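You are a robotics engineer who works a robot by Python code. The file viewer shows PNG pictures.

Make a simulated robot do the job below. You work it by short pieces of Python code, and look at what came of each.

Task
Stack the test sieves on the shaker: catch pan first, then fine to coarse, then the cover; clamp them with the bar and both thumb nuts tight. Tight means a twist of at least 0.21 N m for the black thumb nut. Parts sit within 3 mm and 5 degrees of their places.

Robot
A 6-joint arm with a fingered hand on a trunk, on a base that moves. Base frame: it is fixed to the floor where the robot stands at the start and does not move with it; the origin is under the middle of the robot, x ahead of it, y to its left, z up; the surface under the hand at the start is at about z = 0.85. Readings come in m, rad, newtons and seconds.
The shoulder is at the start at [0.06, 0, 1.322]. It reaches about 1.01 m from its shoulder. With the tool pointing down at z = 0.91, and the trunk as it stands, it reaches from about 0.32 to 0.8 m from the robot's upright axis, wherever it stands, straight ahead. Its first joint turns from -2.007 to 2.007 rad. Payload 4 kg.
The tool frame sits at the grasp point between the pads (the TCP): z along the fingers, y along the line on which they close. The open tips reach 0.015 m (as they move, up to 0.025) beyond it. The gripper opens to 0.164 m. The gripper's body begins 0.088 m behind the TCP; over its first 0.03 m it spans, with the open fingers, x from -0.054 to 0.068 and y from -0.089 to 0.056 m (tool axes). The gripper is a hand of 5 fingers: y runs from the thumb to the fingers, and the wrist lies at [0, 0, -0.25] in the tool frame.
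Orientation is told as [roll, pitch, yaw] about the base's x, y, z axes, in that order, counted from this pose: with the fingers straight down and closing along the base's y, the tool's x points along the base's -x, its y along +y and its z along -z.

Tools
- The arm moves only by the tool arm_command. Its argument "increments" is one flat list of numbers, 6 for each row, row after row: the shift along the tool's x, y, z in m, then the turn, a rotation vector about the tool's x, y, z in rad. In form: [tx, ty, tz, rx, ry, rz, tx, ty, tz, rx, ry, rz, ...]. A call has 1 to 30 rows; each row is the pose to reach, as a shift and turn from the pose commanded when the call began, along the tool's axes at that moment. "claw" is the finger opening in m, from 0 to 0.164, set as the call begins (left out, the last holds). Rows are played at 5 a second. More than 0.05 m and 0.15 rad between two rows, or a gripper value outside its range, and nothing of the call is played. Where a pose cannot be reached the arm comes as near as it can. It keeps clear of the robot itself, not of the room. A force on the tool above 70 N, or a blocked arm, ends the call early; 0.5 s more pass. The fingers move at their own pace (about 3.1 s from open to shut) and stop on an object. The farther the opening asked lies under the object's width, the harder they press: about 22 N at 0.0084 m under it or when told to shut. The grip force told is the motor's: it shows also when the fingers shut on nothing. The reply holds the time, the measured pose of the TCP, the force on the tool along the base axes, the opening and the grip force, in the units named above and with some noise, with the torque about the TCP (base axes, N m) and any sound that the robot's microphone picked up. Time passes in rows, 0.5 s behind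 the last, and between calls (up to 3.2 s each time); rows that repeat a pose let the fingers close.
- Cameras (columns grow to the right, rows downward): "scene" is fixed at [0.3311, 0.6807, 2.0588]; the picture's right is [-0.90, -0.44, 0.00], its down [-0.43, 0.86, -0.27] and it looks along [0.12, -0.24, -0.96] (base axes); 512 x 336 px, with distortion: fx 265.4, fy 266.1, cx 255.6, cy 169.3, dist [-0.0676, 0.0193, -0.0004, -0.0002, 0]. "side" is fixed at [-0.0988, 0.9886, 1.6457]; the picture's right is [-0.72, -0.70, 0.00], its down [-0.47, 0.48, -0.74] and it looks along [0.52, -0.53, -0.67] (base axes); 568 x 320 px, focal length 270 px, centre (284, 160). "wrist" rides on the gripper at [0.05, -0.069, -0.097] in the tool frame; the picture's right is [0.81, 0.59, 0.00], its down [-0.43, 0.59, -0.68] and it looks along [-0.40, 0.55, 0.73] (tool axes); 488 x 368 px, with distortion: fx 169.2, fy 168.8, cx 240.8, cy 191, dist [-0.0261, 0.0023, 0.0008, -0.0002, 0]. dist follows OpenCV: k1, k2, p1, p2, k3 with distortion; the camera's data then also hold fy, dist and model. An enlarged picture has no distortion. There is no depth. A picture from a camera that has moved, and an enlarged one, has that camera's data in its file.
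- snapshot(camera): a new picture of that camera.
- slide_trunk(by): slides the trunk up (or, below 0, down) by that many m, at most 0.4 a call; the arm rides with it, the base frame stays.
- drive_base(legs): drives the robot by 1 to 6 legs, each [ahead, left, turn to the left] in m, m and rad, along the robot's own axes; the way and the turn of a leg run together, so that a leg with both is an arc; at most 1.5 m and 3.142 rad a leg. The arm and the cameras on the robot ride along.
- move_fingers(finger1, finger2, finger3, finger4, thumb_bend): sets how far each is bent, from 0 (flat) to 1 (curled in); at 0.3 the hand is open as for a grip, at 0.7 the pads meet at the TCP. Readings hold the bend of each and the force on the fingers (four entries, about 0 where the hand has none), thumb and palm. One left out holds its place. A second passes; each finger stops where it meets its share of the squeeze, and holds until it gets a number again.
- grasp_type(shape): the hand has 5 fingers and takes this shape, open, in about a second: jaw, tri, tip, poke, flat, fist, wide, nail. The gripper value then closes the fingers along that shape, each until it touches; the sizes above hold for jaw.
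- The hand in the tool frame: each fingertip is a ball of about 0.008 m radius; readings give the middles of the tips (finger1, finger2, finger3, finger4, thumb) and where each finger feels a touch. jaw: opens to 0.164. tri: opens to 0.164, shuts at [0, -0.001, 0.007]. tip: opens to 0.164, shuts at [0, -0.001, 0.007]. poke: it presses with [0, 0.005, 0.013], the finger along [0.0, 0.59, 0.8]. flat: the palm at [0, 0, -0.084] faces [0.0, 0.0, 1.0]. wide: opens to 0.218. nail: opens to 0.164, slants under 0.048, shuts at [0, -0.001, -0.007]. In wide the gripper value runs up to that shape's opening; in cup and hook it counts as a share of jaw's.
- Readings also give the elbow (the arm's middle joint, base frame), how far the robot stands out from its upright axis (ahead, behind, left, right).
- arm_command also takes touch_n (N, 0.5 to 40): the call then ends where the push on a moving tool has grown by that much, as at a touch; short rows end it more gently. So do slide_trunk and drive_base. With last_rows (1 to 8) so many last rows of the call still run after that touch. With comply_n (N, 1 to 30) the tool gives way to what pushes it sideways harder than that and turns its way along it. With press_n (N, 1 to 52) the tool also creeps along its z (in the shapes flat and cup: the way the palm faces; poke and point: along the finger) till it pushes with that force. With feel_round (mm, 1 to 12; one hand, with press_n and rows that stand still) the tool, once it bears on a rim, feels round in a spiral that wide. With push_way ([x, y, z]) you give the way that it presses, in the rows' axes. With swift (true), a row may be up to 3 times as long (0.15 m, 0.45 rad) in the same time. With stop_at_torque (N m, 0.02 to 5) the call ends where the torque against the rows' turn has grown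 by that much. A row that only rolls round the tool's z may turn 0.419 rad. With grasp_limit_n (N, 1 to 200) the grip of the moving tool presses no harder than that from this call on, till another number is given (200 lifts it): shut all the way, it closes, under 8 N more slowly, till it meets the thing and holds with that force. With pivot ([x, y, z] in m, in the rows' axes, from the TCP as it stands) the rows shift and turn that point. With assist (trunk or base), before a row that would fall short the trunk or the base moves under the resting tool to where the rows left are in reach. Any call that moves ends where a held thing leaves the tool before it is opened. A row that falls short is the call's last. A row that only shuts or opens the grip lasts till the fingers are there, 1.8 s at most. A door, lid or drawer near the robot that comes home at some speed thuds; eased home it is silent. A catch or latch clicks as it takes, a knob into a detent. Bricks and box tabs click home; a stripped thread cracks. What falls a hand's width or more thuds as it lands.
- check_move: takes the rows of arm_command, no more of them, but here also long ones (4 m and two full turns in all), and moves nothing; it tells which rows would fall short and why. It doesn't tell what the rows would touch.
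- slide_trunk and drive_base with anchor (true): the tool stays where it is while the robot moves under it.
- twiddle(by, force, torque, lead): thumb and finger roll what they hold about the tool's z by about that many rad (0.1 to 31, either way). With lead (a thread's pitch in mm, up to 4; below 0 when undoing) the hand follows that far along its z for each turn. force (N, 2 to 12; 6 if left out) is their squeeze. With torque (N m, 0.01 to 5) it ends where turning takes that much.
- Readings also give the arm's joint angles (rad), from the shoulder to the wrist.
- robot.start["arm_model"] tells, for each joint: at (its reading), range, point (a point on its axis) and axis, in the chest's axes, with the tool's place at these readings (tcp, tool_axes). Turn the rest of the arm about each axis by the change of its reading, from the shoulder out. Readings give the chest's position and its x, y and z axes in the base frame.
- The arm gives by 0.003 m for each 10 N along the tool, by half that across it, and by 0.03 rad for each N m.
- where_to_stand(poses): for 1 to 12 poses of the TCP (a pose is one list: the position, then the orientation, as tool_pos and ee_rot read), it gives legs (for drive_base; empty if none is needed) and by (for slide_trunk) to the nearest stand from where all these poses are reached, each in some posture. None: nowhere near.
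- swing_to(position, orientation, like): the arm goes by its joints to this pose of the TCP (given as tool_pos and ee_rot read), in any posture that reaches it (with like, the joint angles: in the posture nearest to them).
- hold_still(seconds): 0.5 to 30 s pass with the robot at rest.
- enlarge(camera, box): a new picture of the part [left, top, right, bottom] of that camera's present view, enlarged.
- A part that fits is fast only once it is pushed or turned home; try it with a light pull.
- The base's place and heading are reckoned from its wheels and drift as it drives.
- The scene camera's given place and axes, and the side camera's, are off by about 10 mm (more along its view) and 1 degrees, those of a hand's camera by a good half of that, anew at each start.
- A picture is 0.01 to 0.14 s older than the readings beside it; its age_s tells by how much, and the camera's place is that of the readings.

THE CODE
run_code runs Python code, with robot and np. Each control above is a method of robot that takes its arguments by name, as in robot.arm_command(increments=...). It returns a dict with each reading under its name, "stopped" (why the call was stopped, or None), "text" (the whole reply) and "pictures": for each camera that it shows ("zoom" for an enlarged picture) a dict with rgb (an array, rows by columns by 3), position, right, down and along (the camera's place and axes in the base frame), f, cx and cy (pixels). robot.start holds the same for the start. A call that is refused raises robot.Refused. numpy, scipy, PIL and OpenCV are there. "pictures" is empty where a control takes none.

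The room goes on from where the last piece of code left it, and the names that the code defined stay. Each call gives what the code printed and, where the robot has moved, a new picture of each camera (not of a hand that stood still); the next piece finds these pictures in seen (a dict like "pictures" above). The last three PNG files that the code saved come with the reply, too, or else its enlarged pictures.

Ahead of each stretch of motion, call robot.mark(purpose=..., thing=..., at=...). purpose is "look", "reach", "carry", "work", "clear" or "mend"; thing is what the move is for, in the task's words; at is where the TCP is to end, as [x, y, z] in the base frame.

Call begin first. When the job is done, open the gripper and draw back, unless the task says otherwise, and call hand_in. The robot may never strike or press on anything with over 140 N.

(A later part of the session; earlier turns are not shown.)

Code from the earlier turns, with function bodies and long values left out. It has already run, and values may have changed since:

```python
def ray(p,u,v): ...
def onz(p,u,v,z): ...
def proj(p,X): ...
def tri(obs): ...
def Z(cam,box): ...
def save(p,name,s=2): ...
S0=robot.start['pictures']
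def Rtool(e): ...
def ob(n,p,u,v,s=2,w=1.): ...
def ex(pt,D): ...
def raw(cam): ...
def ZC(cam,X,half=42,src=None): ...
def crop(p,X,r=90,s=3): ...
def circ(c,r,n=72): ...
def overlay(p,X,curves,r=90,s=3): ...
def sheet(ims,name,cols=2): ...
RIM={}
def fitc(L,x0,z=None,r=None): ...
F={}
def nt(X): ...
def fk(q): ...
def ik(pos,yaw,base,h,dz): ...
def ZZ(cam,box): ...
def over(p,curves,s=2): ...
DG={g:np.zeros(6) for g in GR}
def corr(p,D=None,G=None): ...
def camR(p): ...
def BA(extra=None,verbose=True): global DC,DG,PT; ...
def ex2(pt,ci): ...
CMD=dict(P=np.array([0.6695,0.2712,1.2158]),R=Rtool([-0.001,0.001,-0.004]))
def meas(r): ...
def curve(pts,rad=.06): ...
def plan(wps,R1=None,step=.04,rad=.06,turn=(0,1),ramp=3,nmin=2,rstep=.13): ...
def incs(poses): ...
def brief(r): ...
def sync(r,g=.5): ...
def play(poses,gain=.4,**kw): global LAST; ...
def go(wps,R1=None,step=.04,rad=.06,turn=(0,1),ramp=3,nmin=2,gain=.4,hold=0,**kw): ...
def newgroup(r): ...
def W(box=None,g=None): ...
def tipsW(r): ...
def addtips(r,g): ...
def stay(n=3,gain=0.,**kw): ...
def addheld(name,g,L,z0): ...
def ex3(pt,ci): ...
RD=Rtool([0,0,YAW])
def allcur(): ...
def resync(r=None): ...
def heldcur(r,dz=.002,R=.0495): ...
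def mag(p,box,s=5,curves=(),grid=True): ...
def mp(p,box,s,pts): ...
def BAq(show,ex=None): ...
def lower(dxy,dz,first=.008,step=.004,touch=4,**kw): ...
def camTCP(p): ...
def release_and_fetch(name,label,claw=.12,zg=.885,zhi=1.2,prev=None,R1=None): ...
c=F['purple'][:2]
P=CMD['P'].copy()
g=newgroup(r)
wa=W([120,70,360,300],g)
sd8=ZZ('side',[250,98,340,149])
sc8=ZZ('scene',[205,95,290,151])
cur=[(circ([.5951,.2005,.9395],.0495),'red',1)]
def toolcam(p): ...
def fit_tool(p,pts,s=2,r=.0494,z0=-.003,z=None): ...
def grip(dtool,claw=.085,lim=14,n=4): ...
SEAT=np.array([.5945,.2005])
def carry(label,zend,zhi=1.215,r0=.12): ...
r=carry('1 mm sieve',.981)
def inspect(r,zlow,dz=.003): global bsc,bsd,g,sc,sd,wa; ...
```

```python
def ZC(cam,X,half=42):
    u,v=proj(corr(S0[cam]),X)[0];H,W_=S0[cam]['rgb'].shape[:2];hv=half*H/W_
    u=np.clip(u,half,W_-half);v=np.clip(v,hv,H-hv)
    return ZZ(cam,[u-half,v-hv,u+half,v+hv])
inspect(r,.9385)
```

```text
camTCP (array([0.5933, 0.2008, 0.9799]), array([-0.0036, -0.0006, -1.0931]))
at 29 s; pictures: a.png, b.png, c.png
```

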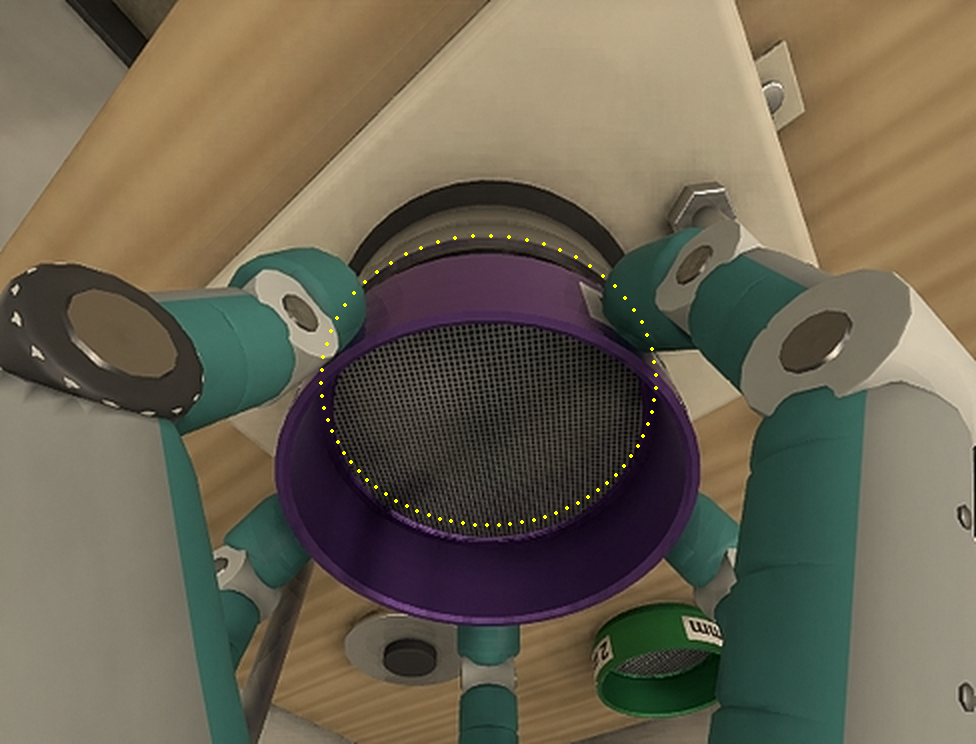

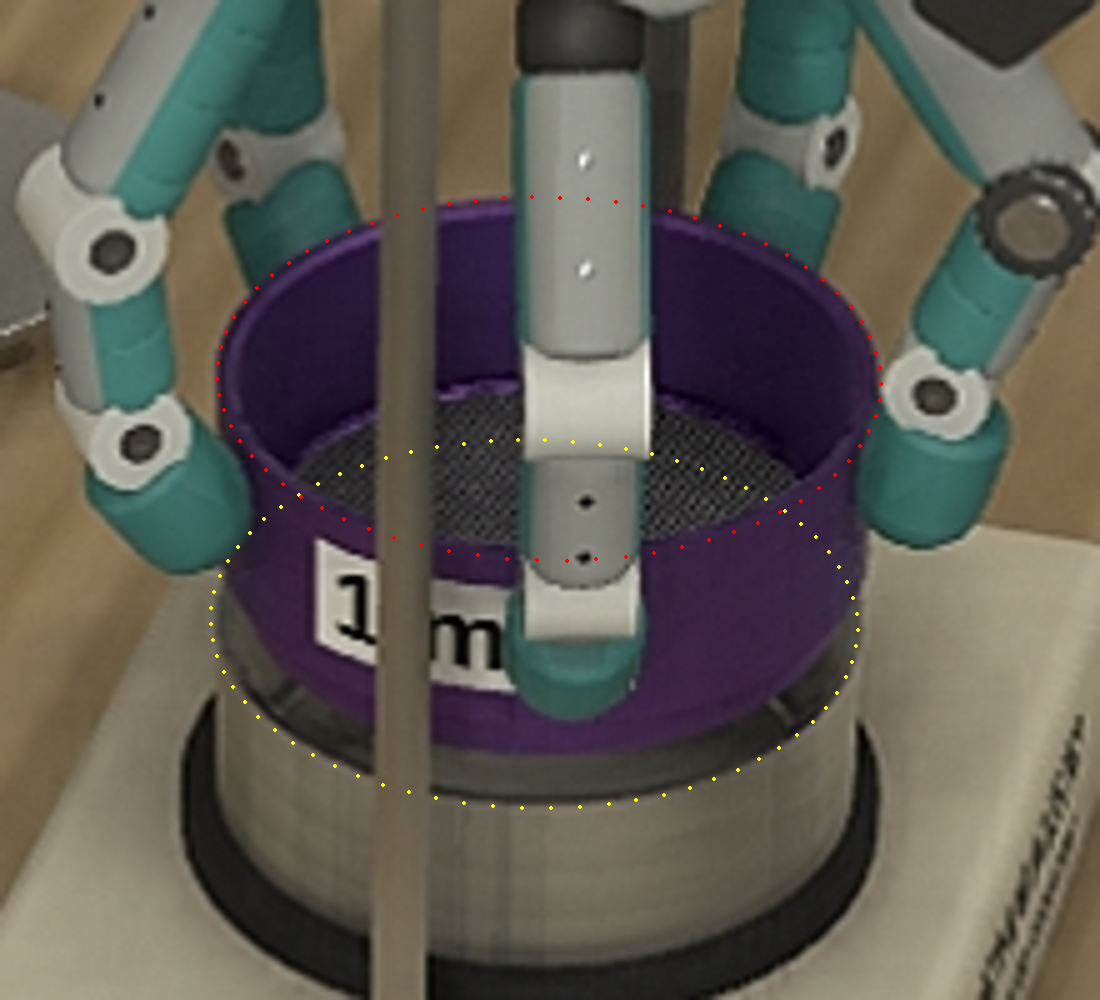

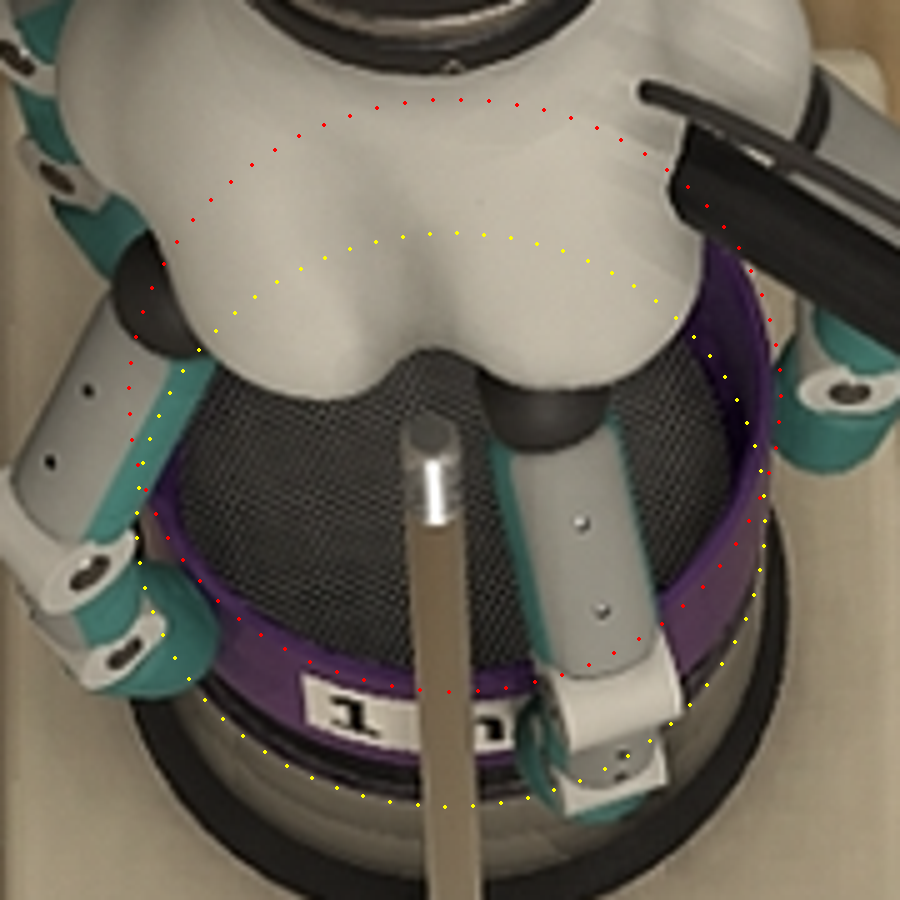

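```python
r=lower([.0012,-.0003],.021,first=.006)
inspect(r,.9385)
```

```text
err mm [ 0.3 -0.9  6.8] pos [0.5954, 0.1996, 0.9667] rot [-0.003, 0.001, -1.094] F [0.2, -0.2, 0.6] T [0.0, -0.06, 0.05] w 0.0941 ff 14.2 [11.5, 12.5, 13.2, 13.8, 11.0, 0.0] stopped: stopped in row 6: the force on the tool changed by as much as was asked; the commanded pose now lies on the row's line, as far along as the tool got
   > touch: [[0.0462, -0.0152, 0.0068], [0.0286, 0.0402, 0.0059], [-0.0314, 0.0408, 0.0065], [-0.0486, -0.0154, 0.0059], [-0.0012, -0.0505, 0.006]]
   > joints allow a turn about the tool's z of: [3.316, -2.618]
   > stopped in row 6: the force on the tool changed by as much as was asked; the commanded pose now lies on the row's line, as far along as the tool got
camTCP (array([0.5956, 0.1995, 0.9657]), array([-0.0004, -0.0005, -1.0921]))
at 31 s; pictures: scene, wrist, side, a.png, b.png, c.png
```

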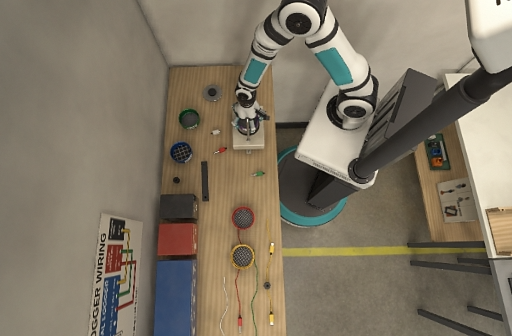

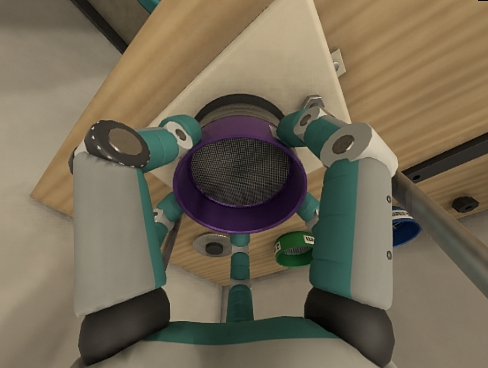

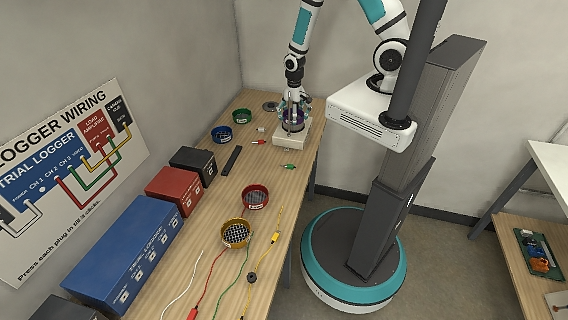

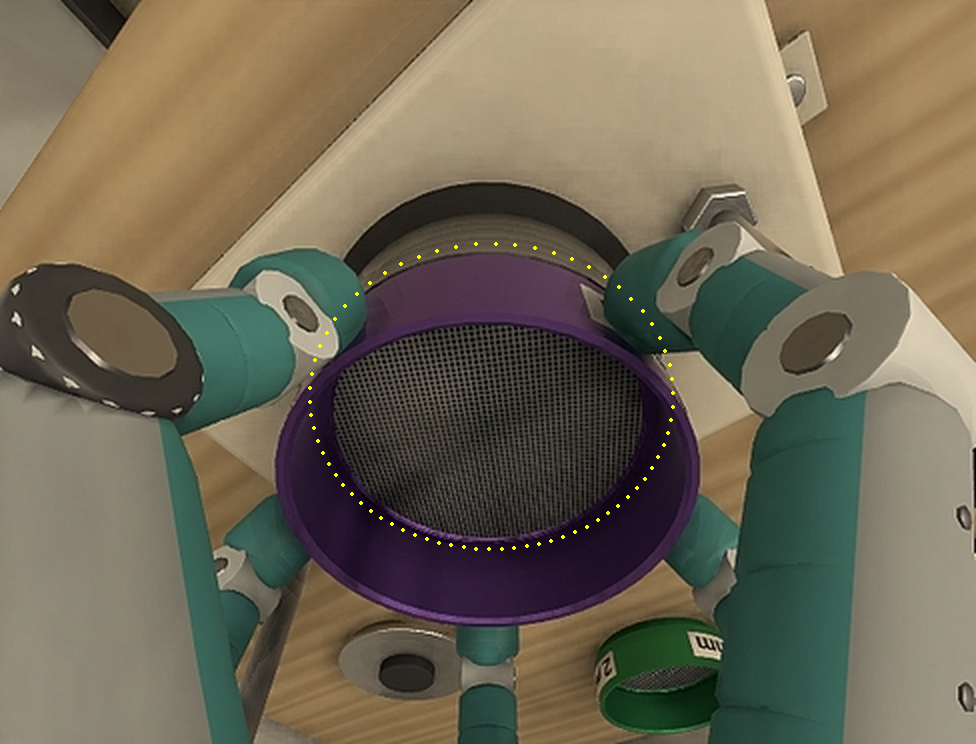

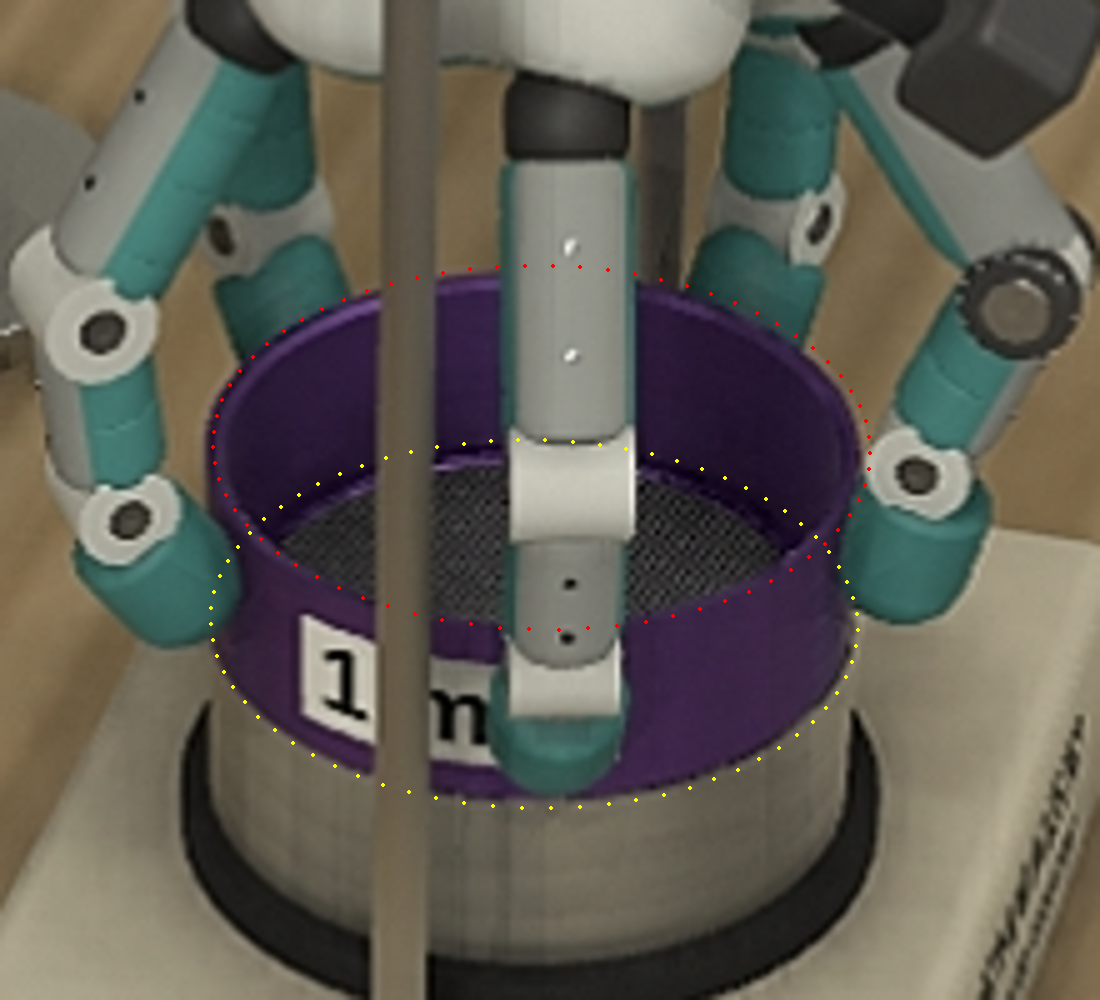

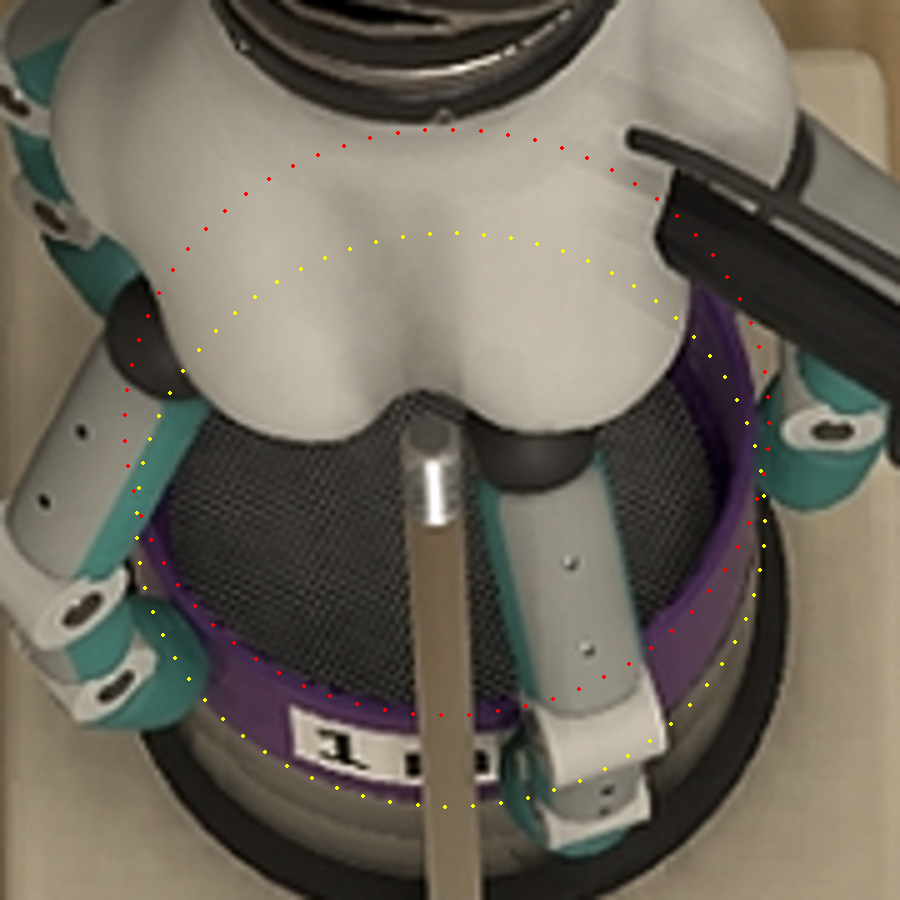

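```python
def fetch(name,label,prev,zg=.885,zhi=1.195,claw=.12,r2=.13):
    global r,g,wa
    c=F[name][:2]
    robot.mark(purpose='clear',thing=prev,at=[float(x) for x in CMD['P']])
    r=stay(2,claw=claw)
    robot.mark(purpose='reach',thing=label,at=[*c,zg])
    P=CMD['P'].copy()
    r=go([[P[0],P[1],zhi],[*c,zhi],[*c,zg]],RD,step=.046,rad=[.05,r2],ramp=3.5)
    g=newgroup(r);wa=W([120,70,360,300],g);print(camTCP(wa))
    over(wa,[(circ(F[name][:3],.0498),'red',1)]).save('a.png')
def stackview(z,name='b.png'):
    global sd,sc
    X=np.r_[SEAT,z-.03];sd=ZC('side',X,47);sc=ZC('scene',X,43);cur=[(circ([.595,.2009,z],.0498),'yellow',1.5)]
    sheet([mag(sd,(184,20,384,300),3,cur),mag(sc,(156,20,356,300),3,cur)],name)
fetch('green','2 mm sieve','1 mm sieve');stackview(.969)
```

```text
err mm [-0.4 -0.3 -0.1] pos [0.595, 0.1993, 0.9666] rot [-0.004, 0.0, -1.095] F [0.4, -0.2, -0.7] T [0.01, 0.01, 0.0] w 0.1184 ff 0.1 [0.1, 0.0, 0.0, 0.0, 0.1, 0.0] stopped: None
   > mean force: [-0.04, 0.13, 0.42]
   > joints allow a turn about the tool's z of: [3.316, -2.618]
err mm [-0.5  2.6 -3.1] pos [0.8754, 0.2866, 0.8819] rot [-0.004, -0.002, -1.084] F [-0.2, 0.1, 0.0] T [0.0, 0.01, 0.0] w 0.1184 ff 0.1 [0.1, 0.1, 0.0, 0.0, 0.0, 0.0] stopped: None
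   > joints allow a turn about the tool's z of: [3.142, -2.618]
(array([0.8751, 0.2866, 0.8804]), array([-0.0008, -0.0003, -1.0839]))
at 37 s; pictures: scene, wrist, side, a.png, b.png
```

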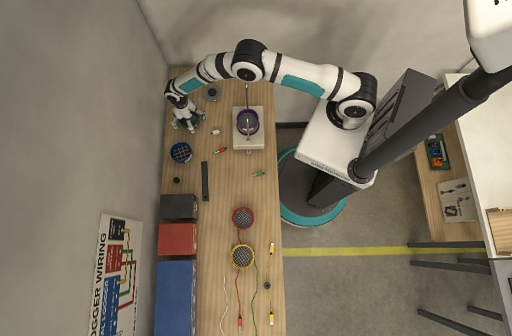

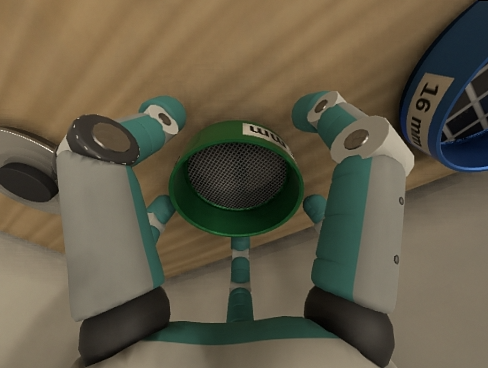

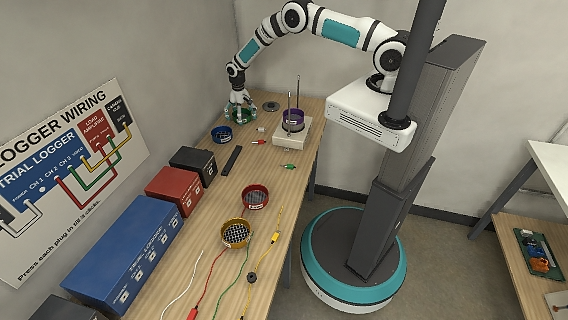

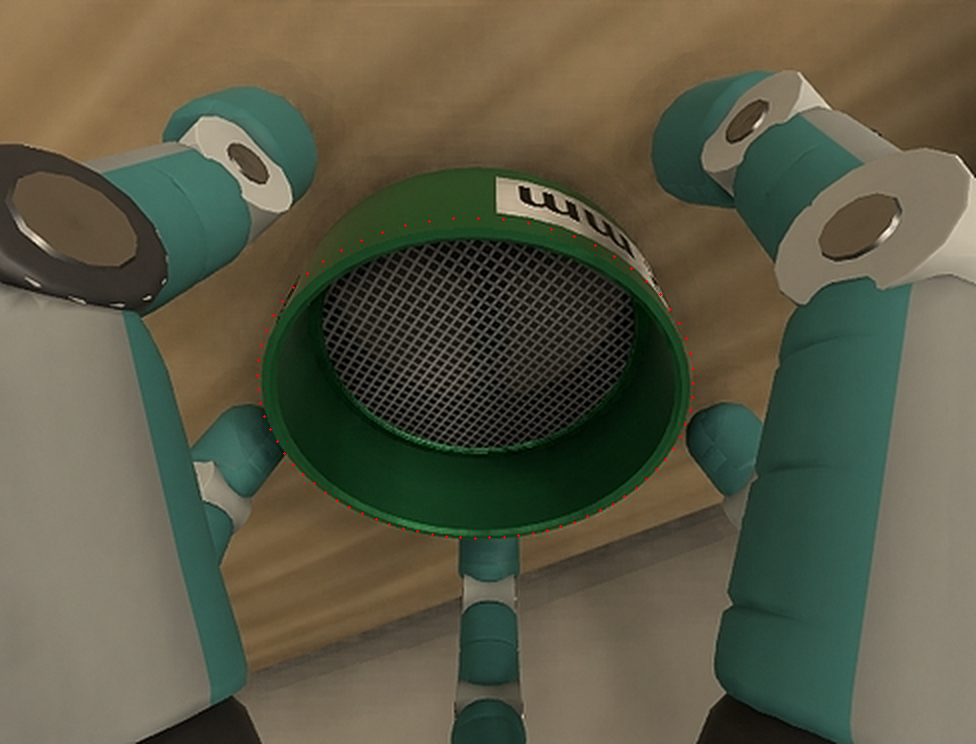

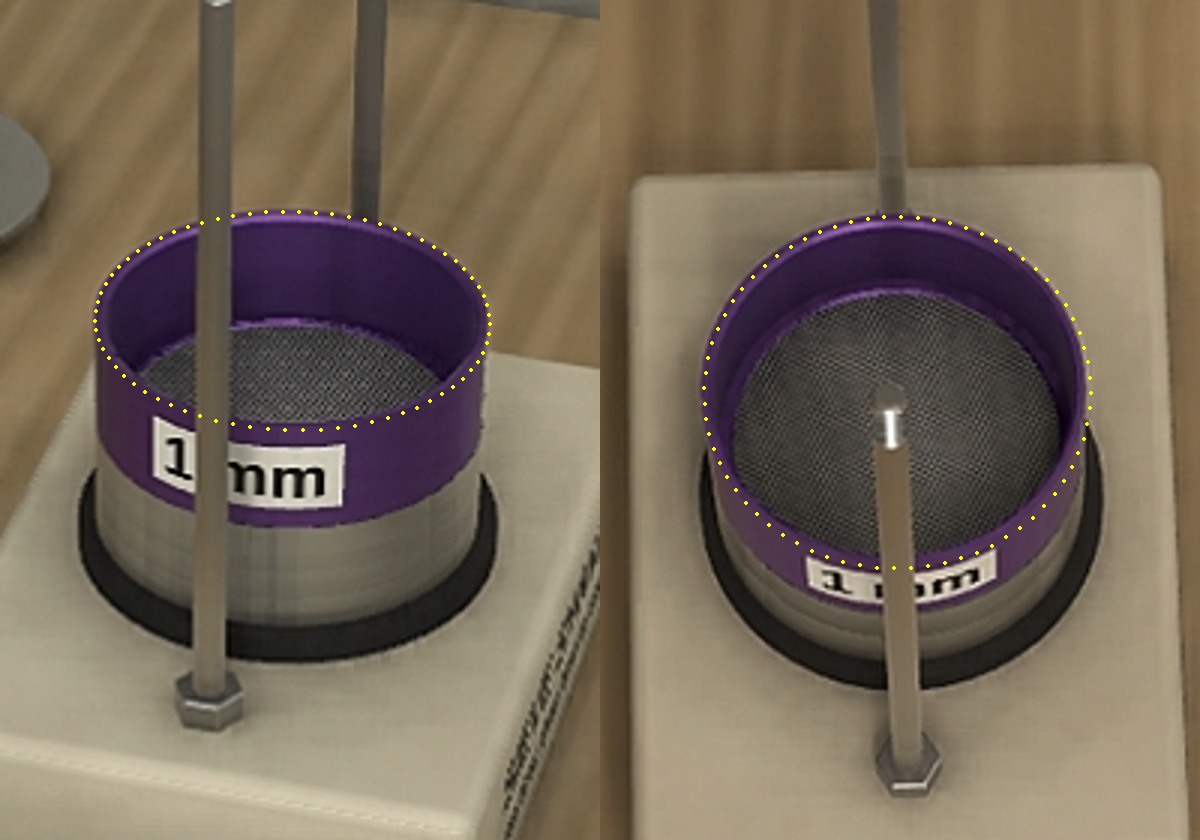

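```python
pts=((262,385),(690,385),(475,228),(480,539))
x,e=fit_tool(wa,pts);print(x,e);RIM['green']+=[(wa,a/2,b/2) for a,b in pts]
r=grip([x[0]+.0003,x[1],x[2]+.003])
assert .09<r['gripper_width']<.1
SEAT=np.array([.5949,.2003])
r=carry('2 mm sieve',1.011)
inspect(r,.969)
```

```text
[-0.0036  0.0008 -0.0054  0.0494] [ 0.  0. -0. -0.]
err mm [ 0.6  1.5 -1.6] pos [0.8786, 0.284, 0.8846] rot [-0.004, -0.002, -1.084] F [-0.1, 0.4, 0.2] T [0.02, 0.02, 0.01] w 0.0961 ff 13.9 [10.7, 10.5, 10.0, 11.2, 7.3, 0.0] stopped: None
   > mean force: [-0.03, -0.18, -0.22]
   > touch: [[0.0482, -0.0173, 0.0058], [0.0281, 0.04, 0.0059], [-0.0305, 0.0399, 0.006], [-0.0476, -0.0169, 0.0056], [-0.0001, -0.0514, 0.0077]]
   > joints allow a turn about the tool's z of: [3.142, -2.618]
err mm [-0.7 -0.7  0.3] pos [0.5942, 0.1996, 1.0113] rot [-0.004, -0.002, -1.084] F [0.6, 0.4, -0.4] T [-0.01, -0.03, 0.04] w 0.0955 ff 14.0 [10.6, 10.9, 11.2, 11.9, 7.3, 0.1] stopped: None
   > touch: [[0.048, -0.0154, 0.006], [0.0285, 0.0405, 0.0056], [-0.0306, 0.0401, 0.0061], [-0.0479, -0.0163, 0.0058], [0.0, -0.0515, 0.0065]]
   > joints allow a turn about the tool's z of: [3.316, -2.618]
camTCP (array([0.5955, 0.2009, 1.012 ]), array([-0.0003, -0.0017, -1.0835]))
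at 43 s; pictures: scene, wrist, side, a.png, b.png, c.png
```

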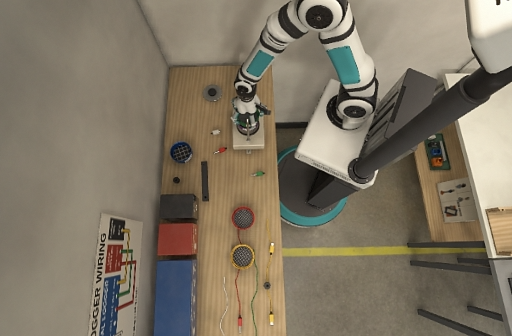

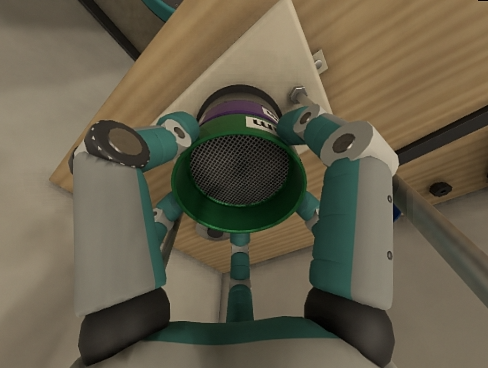

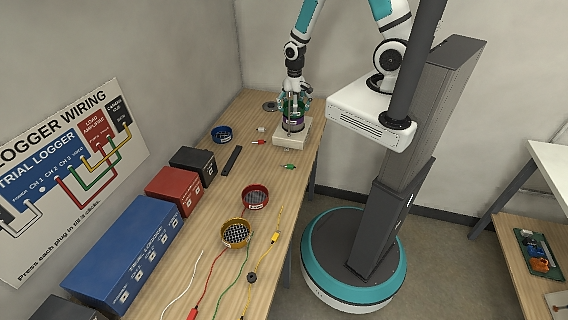

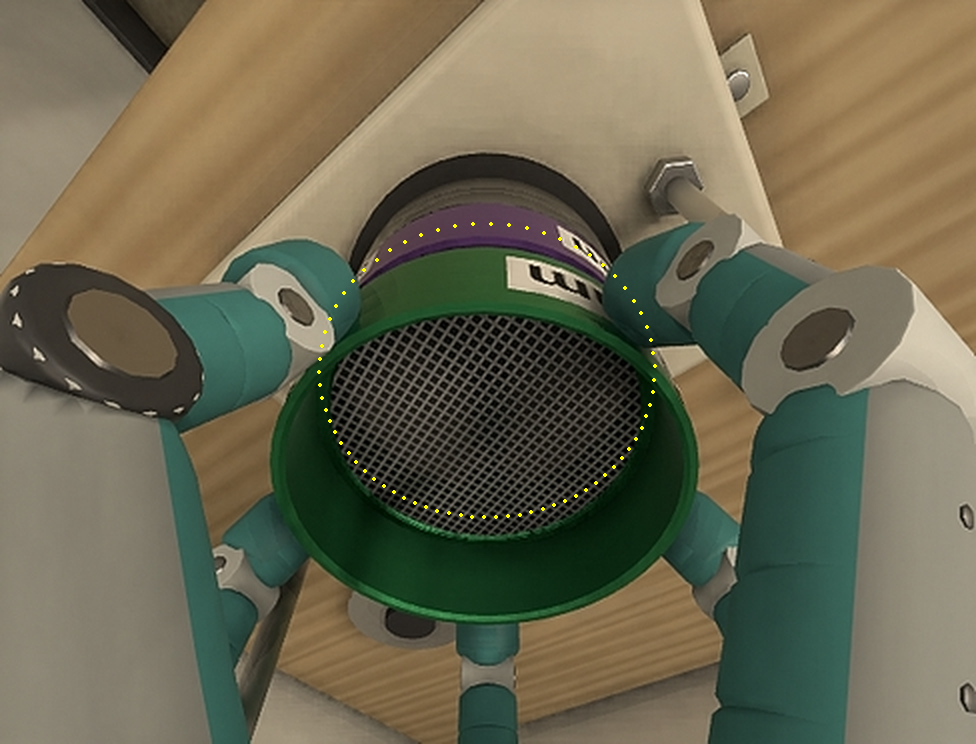

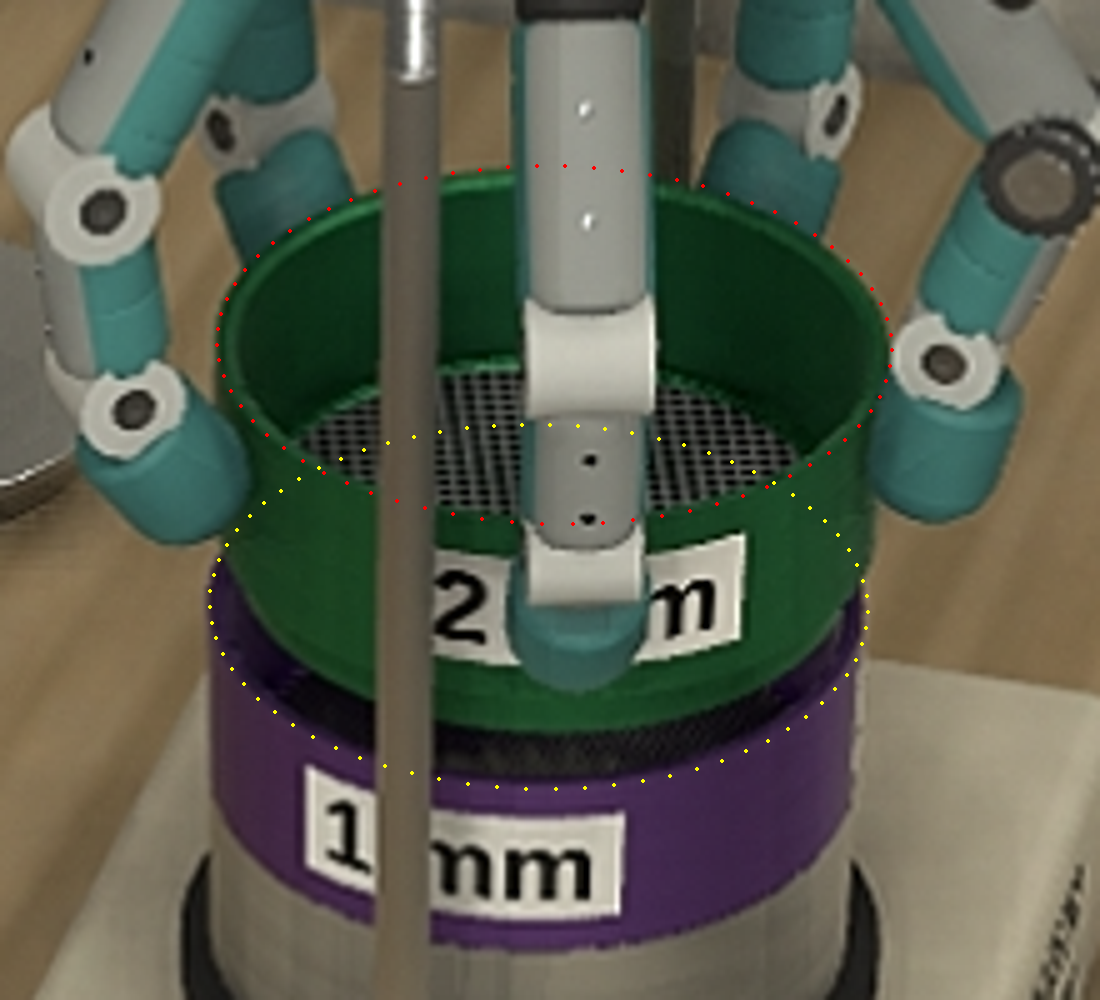

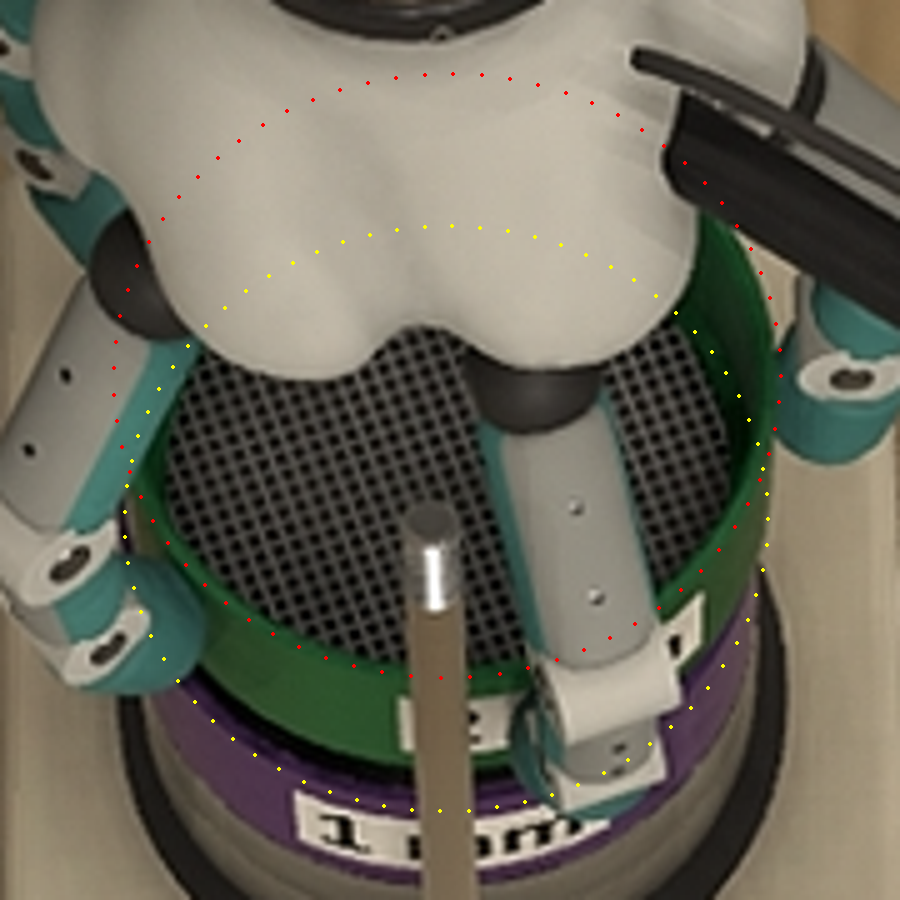

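```python
r=lower([.0004,.0006],.021,first=.006)
def inspect2(r,zlow):
    X=np.r_[SEAT,zlow+.01];sd=ZC('side',X,47);sc=ZC('scene',X,43)
    cur=[(circ([.595,.2008,zlow+.030],.0498),'yellow',1.2)]
    sheet([mag(sd,(184,40,384,280),3,cur),mag(sc,(156,40,356,280),3,cur)],'b.png')
inspect2(r,.969)
```

```text
err mm [1.  0.9 4.8] pos [0.596, 0.2015, 0.9949] rot [-0.005, -0.003, -1.086] F [0.4, -0.2, 1.5] T [-0.09, 0.08, 0.04] w 0.0953 ff 13.7 [11.3, 11.6, 12.0, 12.5, 7.5, 0.1] stopped: stopped in row 6: the force on the tool changed by as much as was asked; the commanded pose now lies on the row's line, as far along as the tool got
   > touch: [[0.0472, -0.0158, 0.0062], [0.0286, 0.0399, 0.0057], [-0.0295, 0.04, 0.006], [-0.0479, -0.0159, 0.0064], [-0.0001, -0.0505, 0.0073]]
   > joints allow a turn about the tool's z of: [3.316, -2.618]
   > stopped in row 6: the force on the tool changed by as much as was asked; the commanded pose now lies on the row's line, as far along as the tool got
at 45 s; pictures: scene, wrist, side, b.png
```

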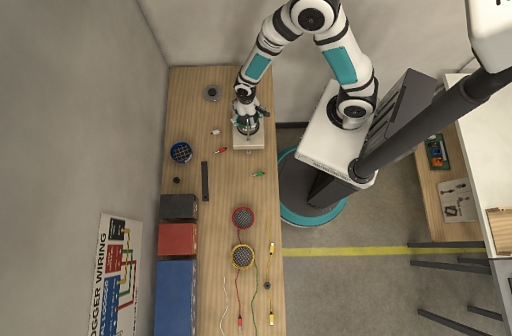

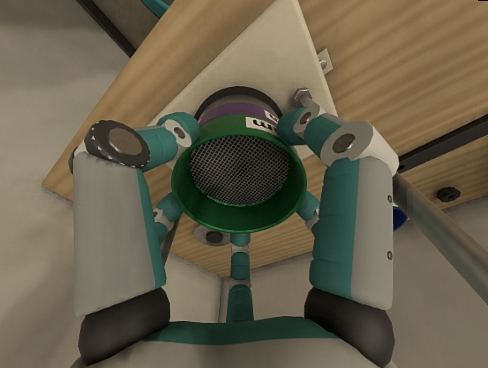

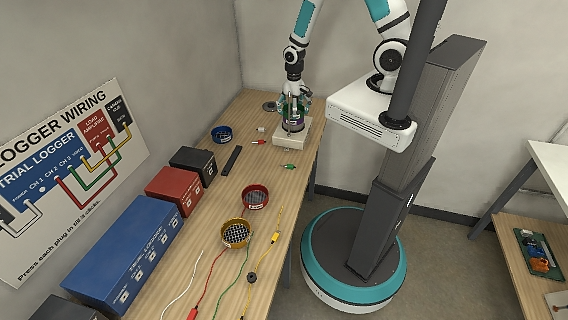

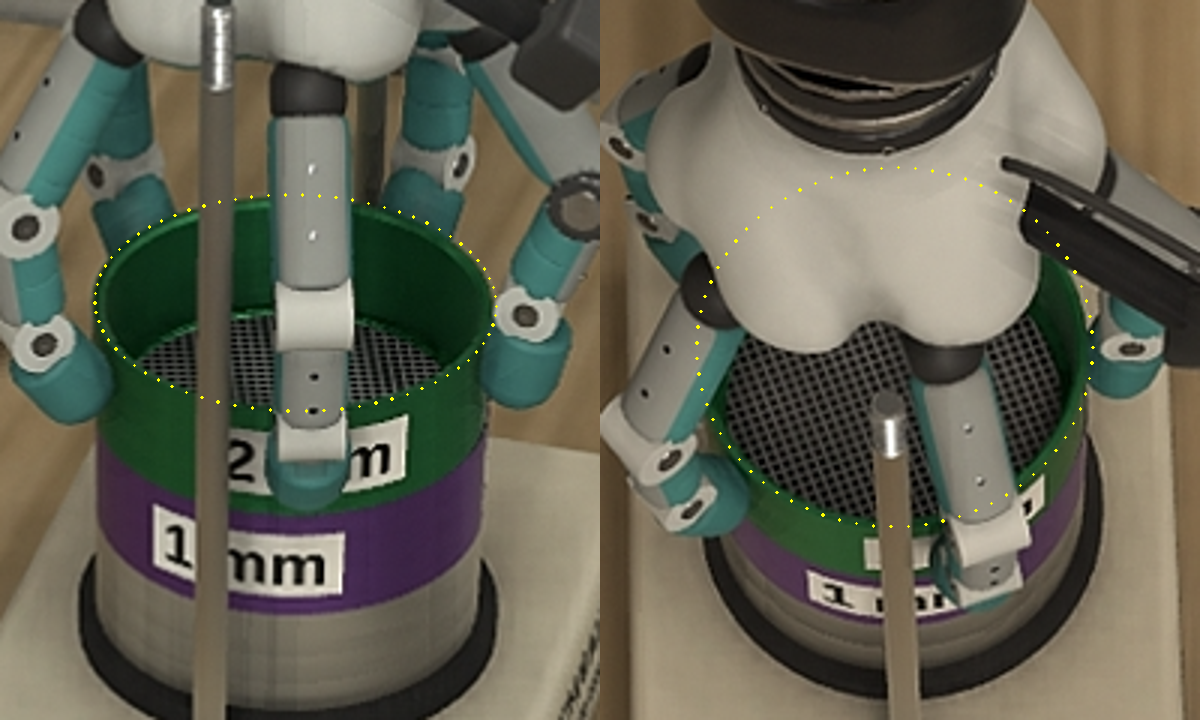

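```python
fetch('red','4 mm sieve','2 mm sieve',zg=.886,r2=.2);stackview(.999)
```

```text
err mm [-0.3  0.1  0. ] pos [0.5957, 0.2016, 0.9949] rot [-0.004, -0.002, -1.084] F [-0.7, 0.1, 0.3] T [0.03, 0.0, 0.02] w 0.1189 ff 0.1 [0.0, 0.0, 0.0, 0.0, 0.0, 0.1] stopped: None
   > mean force: [0.24, 0.09, 0.6]
   > joints allow a turn about the tool's z of: [3.316, -2.618]
err mm [2.5 0.7 3.6] pos [0.4278, 0.5992, 0.8896] rot [0.008, 0.003, -1.097] F [0.3, -0.5, 0.2] T [-0.02, -0.01, 0.01] w 0.119 ff 0.0 [0.0, 0.1, 0.0, 0.0, 0.0, 0.0] stopped: None
   > joints allow a turn about the tool's z of: [2.269, -3.665]
(array([0.4289, 0.5996, 0.8875]), array([ 0.0053,  0.002 , -1.0969]))
at 51 s; pictures: scene, wrist, side, a.png, b.png
```

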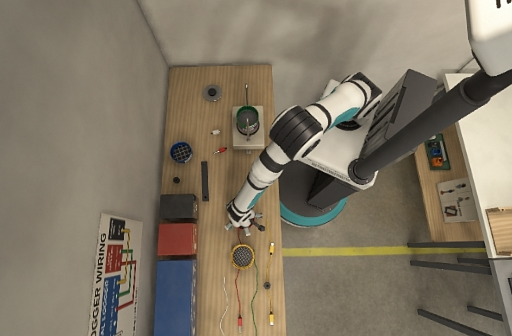

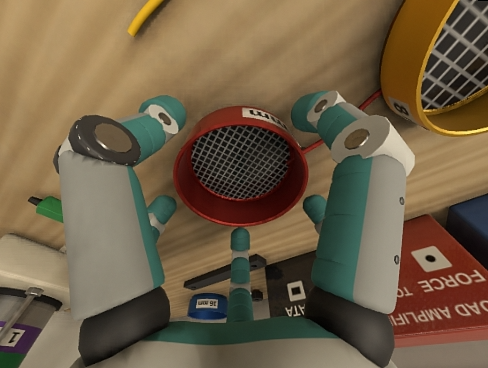

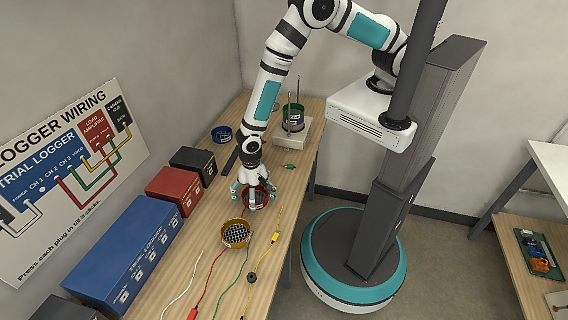

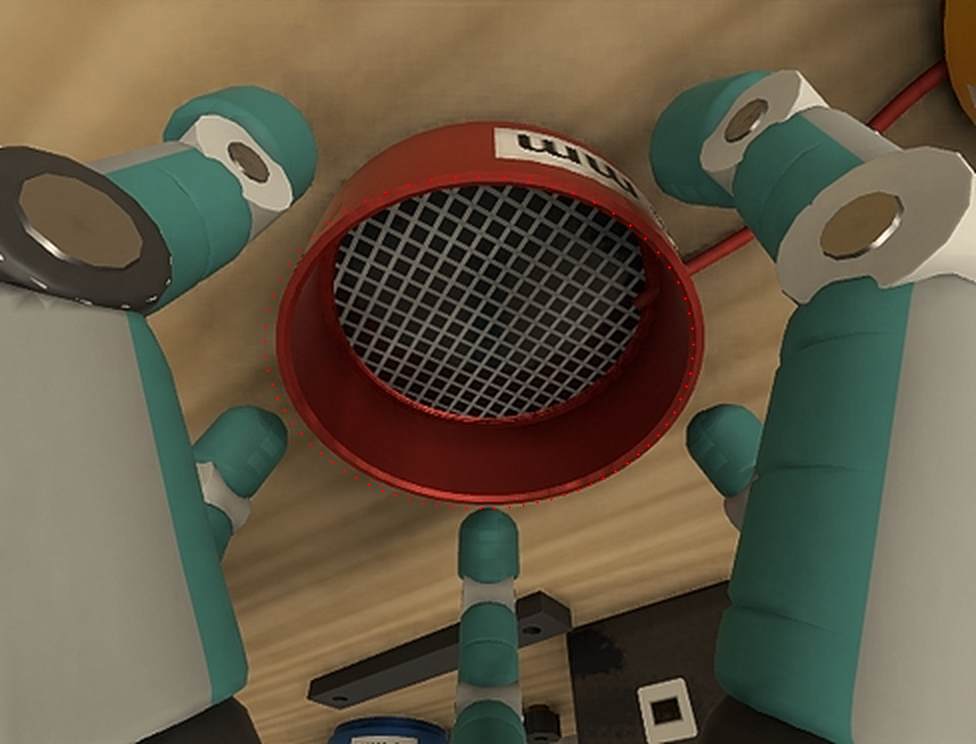

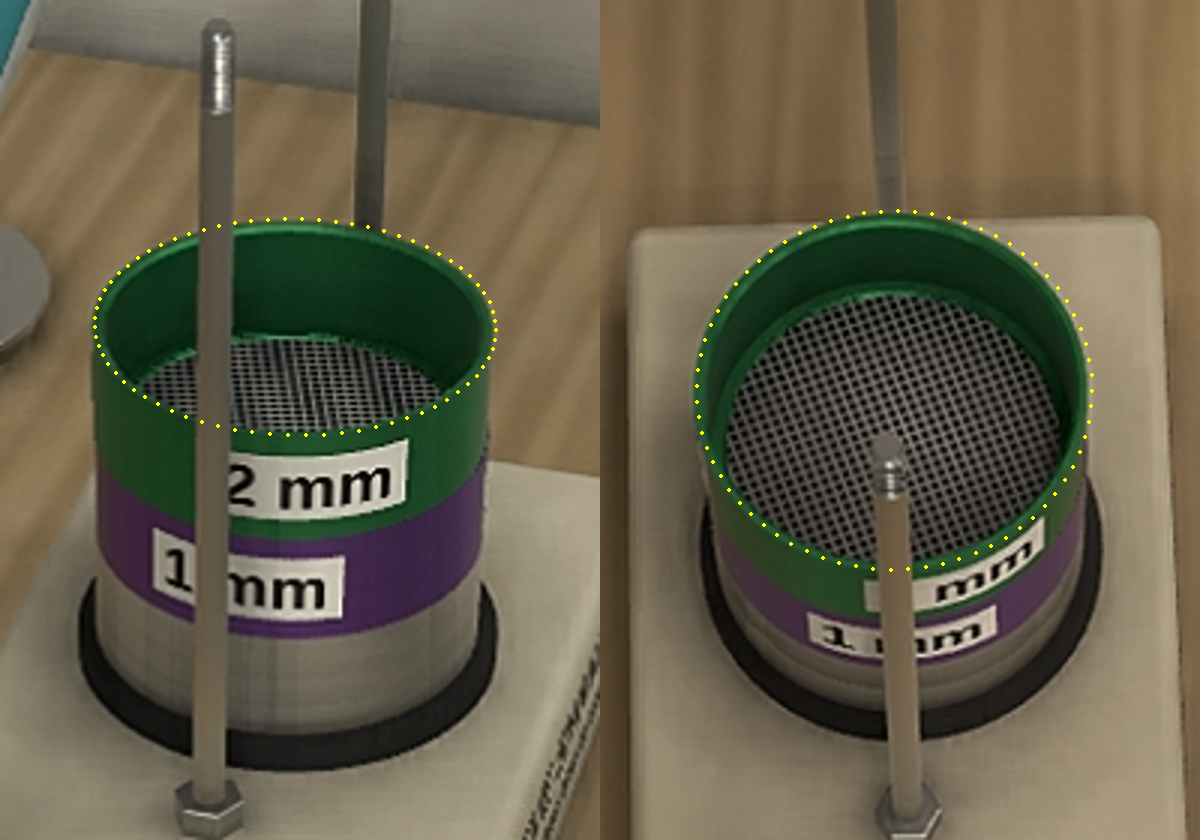

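```python
pts=((276,338),(705,338),(490,173),(490,503))
x,e=fit_tool(wa,pts);print(x,e);RIM['red']+=[(wa,a/2,b/2) for a,b in pts];ob('h1',wa,340,698,w=.5);ob('h2',wa,532,631,w=.5)
r=grip([x[0]+.0003,x[1],x[2]+.003])
assert .09<r['gripper_width']<.1
r=carry('4 mm sieve',1.041,r0=.2)
inspect(r,.9985)
```

```text
[ 0.0034 -0.0031  0.0021  0.0494] [ 0.4  0.4 -0.5 -0.3]
err mm [1.5 0.9 1.6] pos [0.4233, 0.6016, 0.8839] rot [0.008, 0.005, -1.097] F [-0.7, 0.9, 0.9] T [0.0, 0.04, 0.02] w 0.0951 ff 13.7 [11.3, 11.6, 11.6, 11.6, 10.8, 0.0] stopped: None
   > mean force: [0.15, 0.11, -0.24]
   > touch: [[0.047, -0.0143, 0.0059], [0.0285, 0.0405, 0.0062], [-0.0294, 0.0412, 0.0062], [-0.0483, -0.0155, 0.0058], [0.0001, -0.0511, 0.0064]]
   > joints allow a turn about the tool's z of: [2.269, -3.665]
err mm [-1.4 -0.6  0.1] pos [0.5935, 0.1997, 1.0411] rot [0.006, 0.005, -1.089] F [-0.4, -0.9, -1.7] T [0.0, -0.01, 0.02] w 0.094 ff 14.0 [11.3, 12.5, 12.5, 11.8, 11.2, 0.1] stopped: None
   > touch: [[0.047, -0.0149, 0.0058], [0.0294, 0.0407, 0.006], [-0.0301, 0.0421, 0.0061], [-0.0477, -0.0149, 0.0051], [0.0003, -0.0497, 0.0066]]
   > joints allow a turn about the tool's z of: [3.316, -2.618]
camTCP (array([0.5935, 0.1996, 1.0419]), array([ 0.0057,  0.0024, -1.0896]))
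at 57 s; pictures: scene, wrist, side, a.png, b.png, c.png
```

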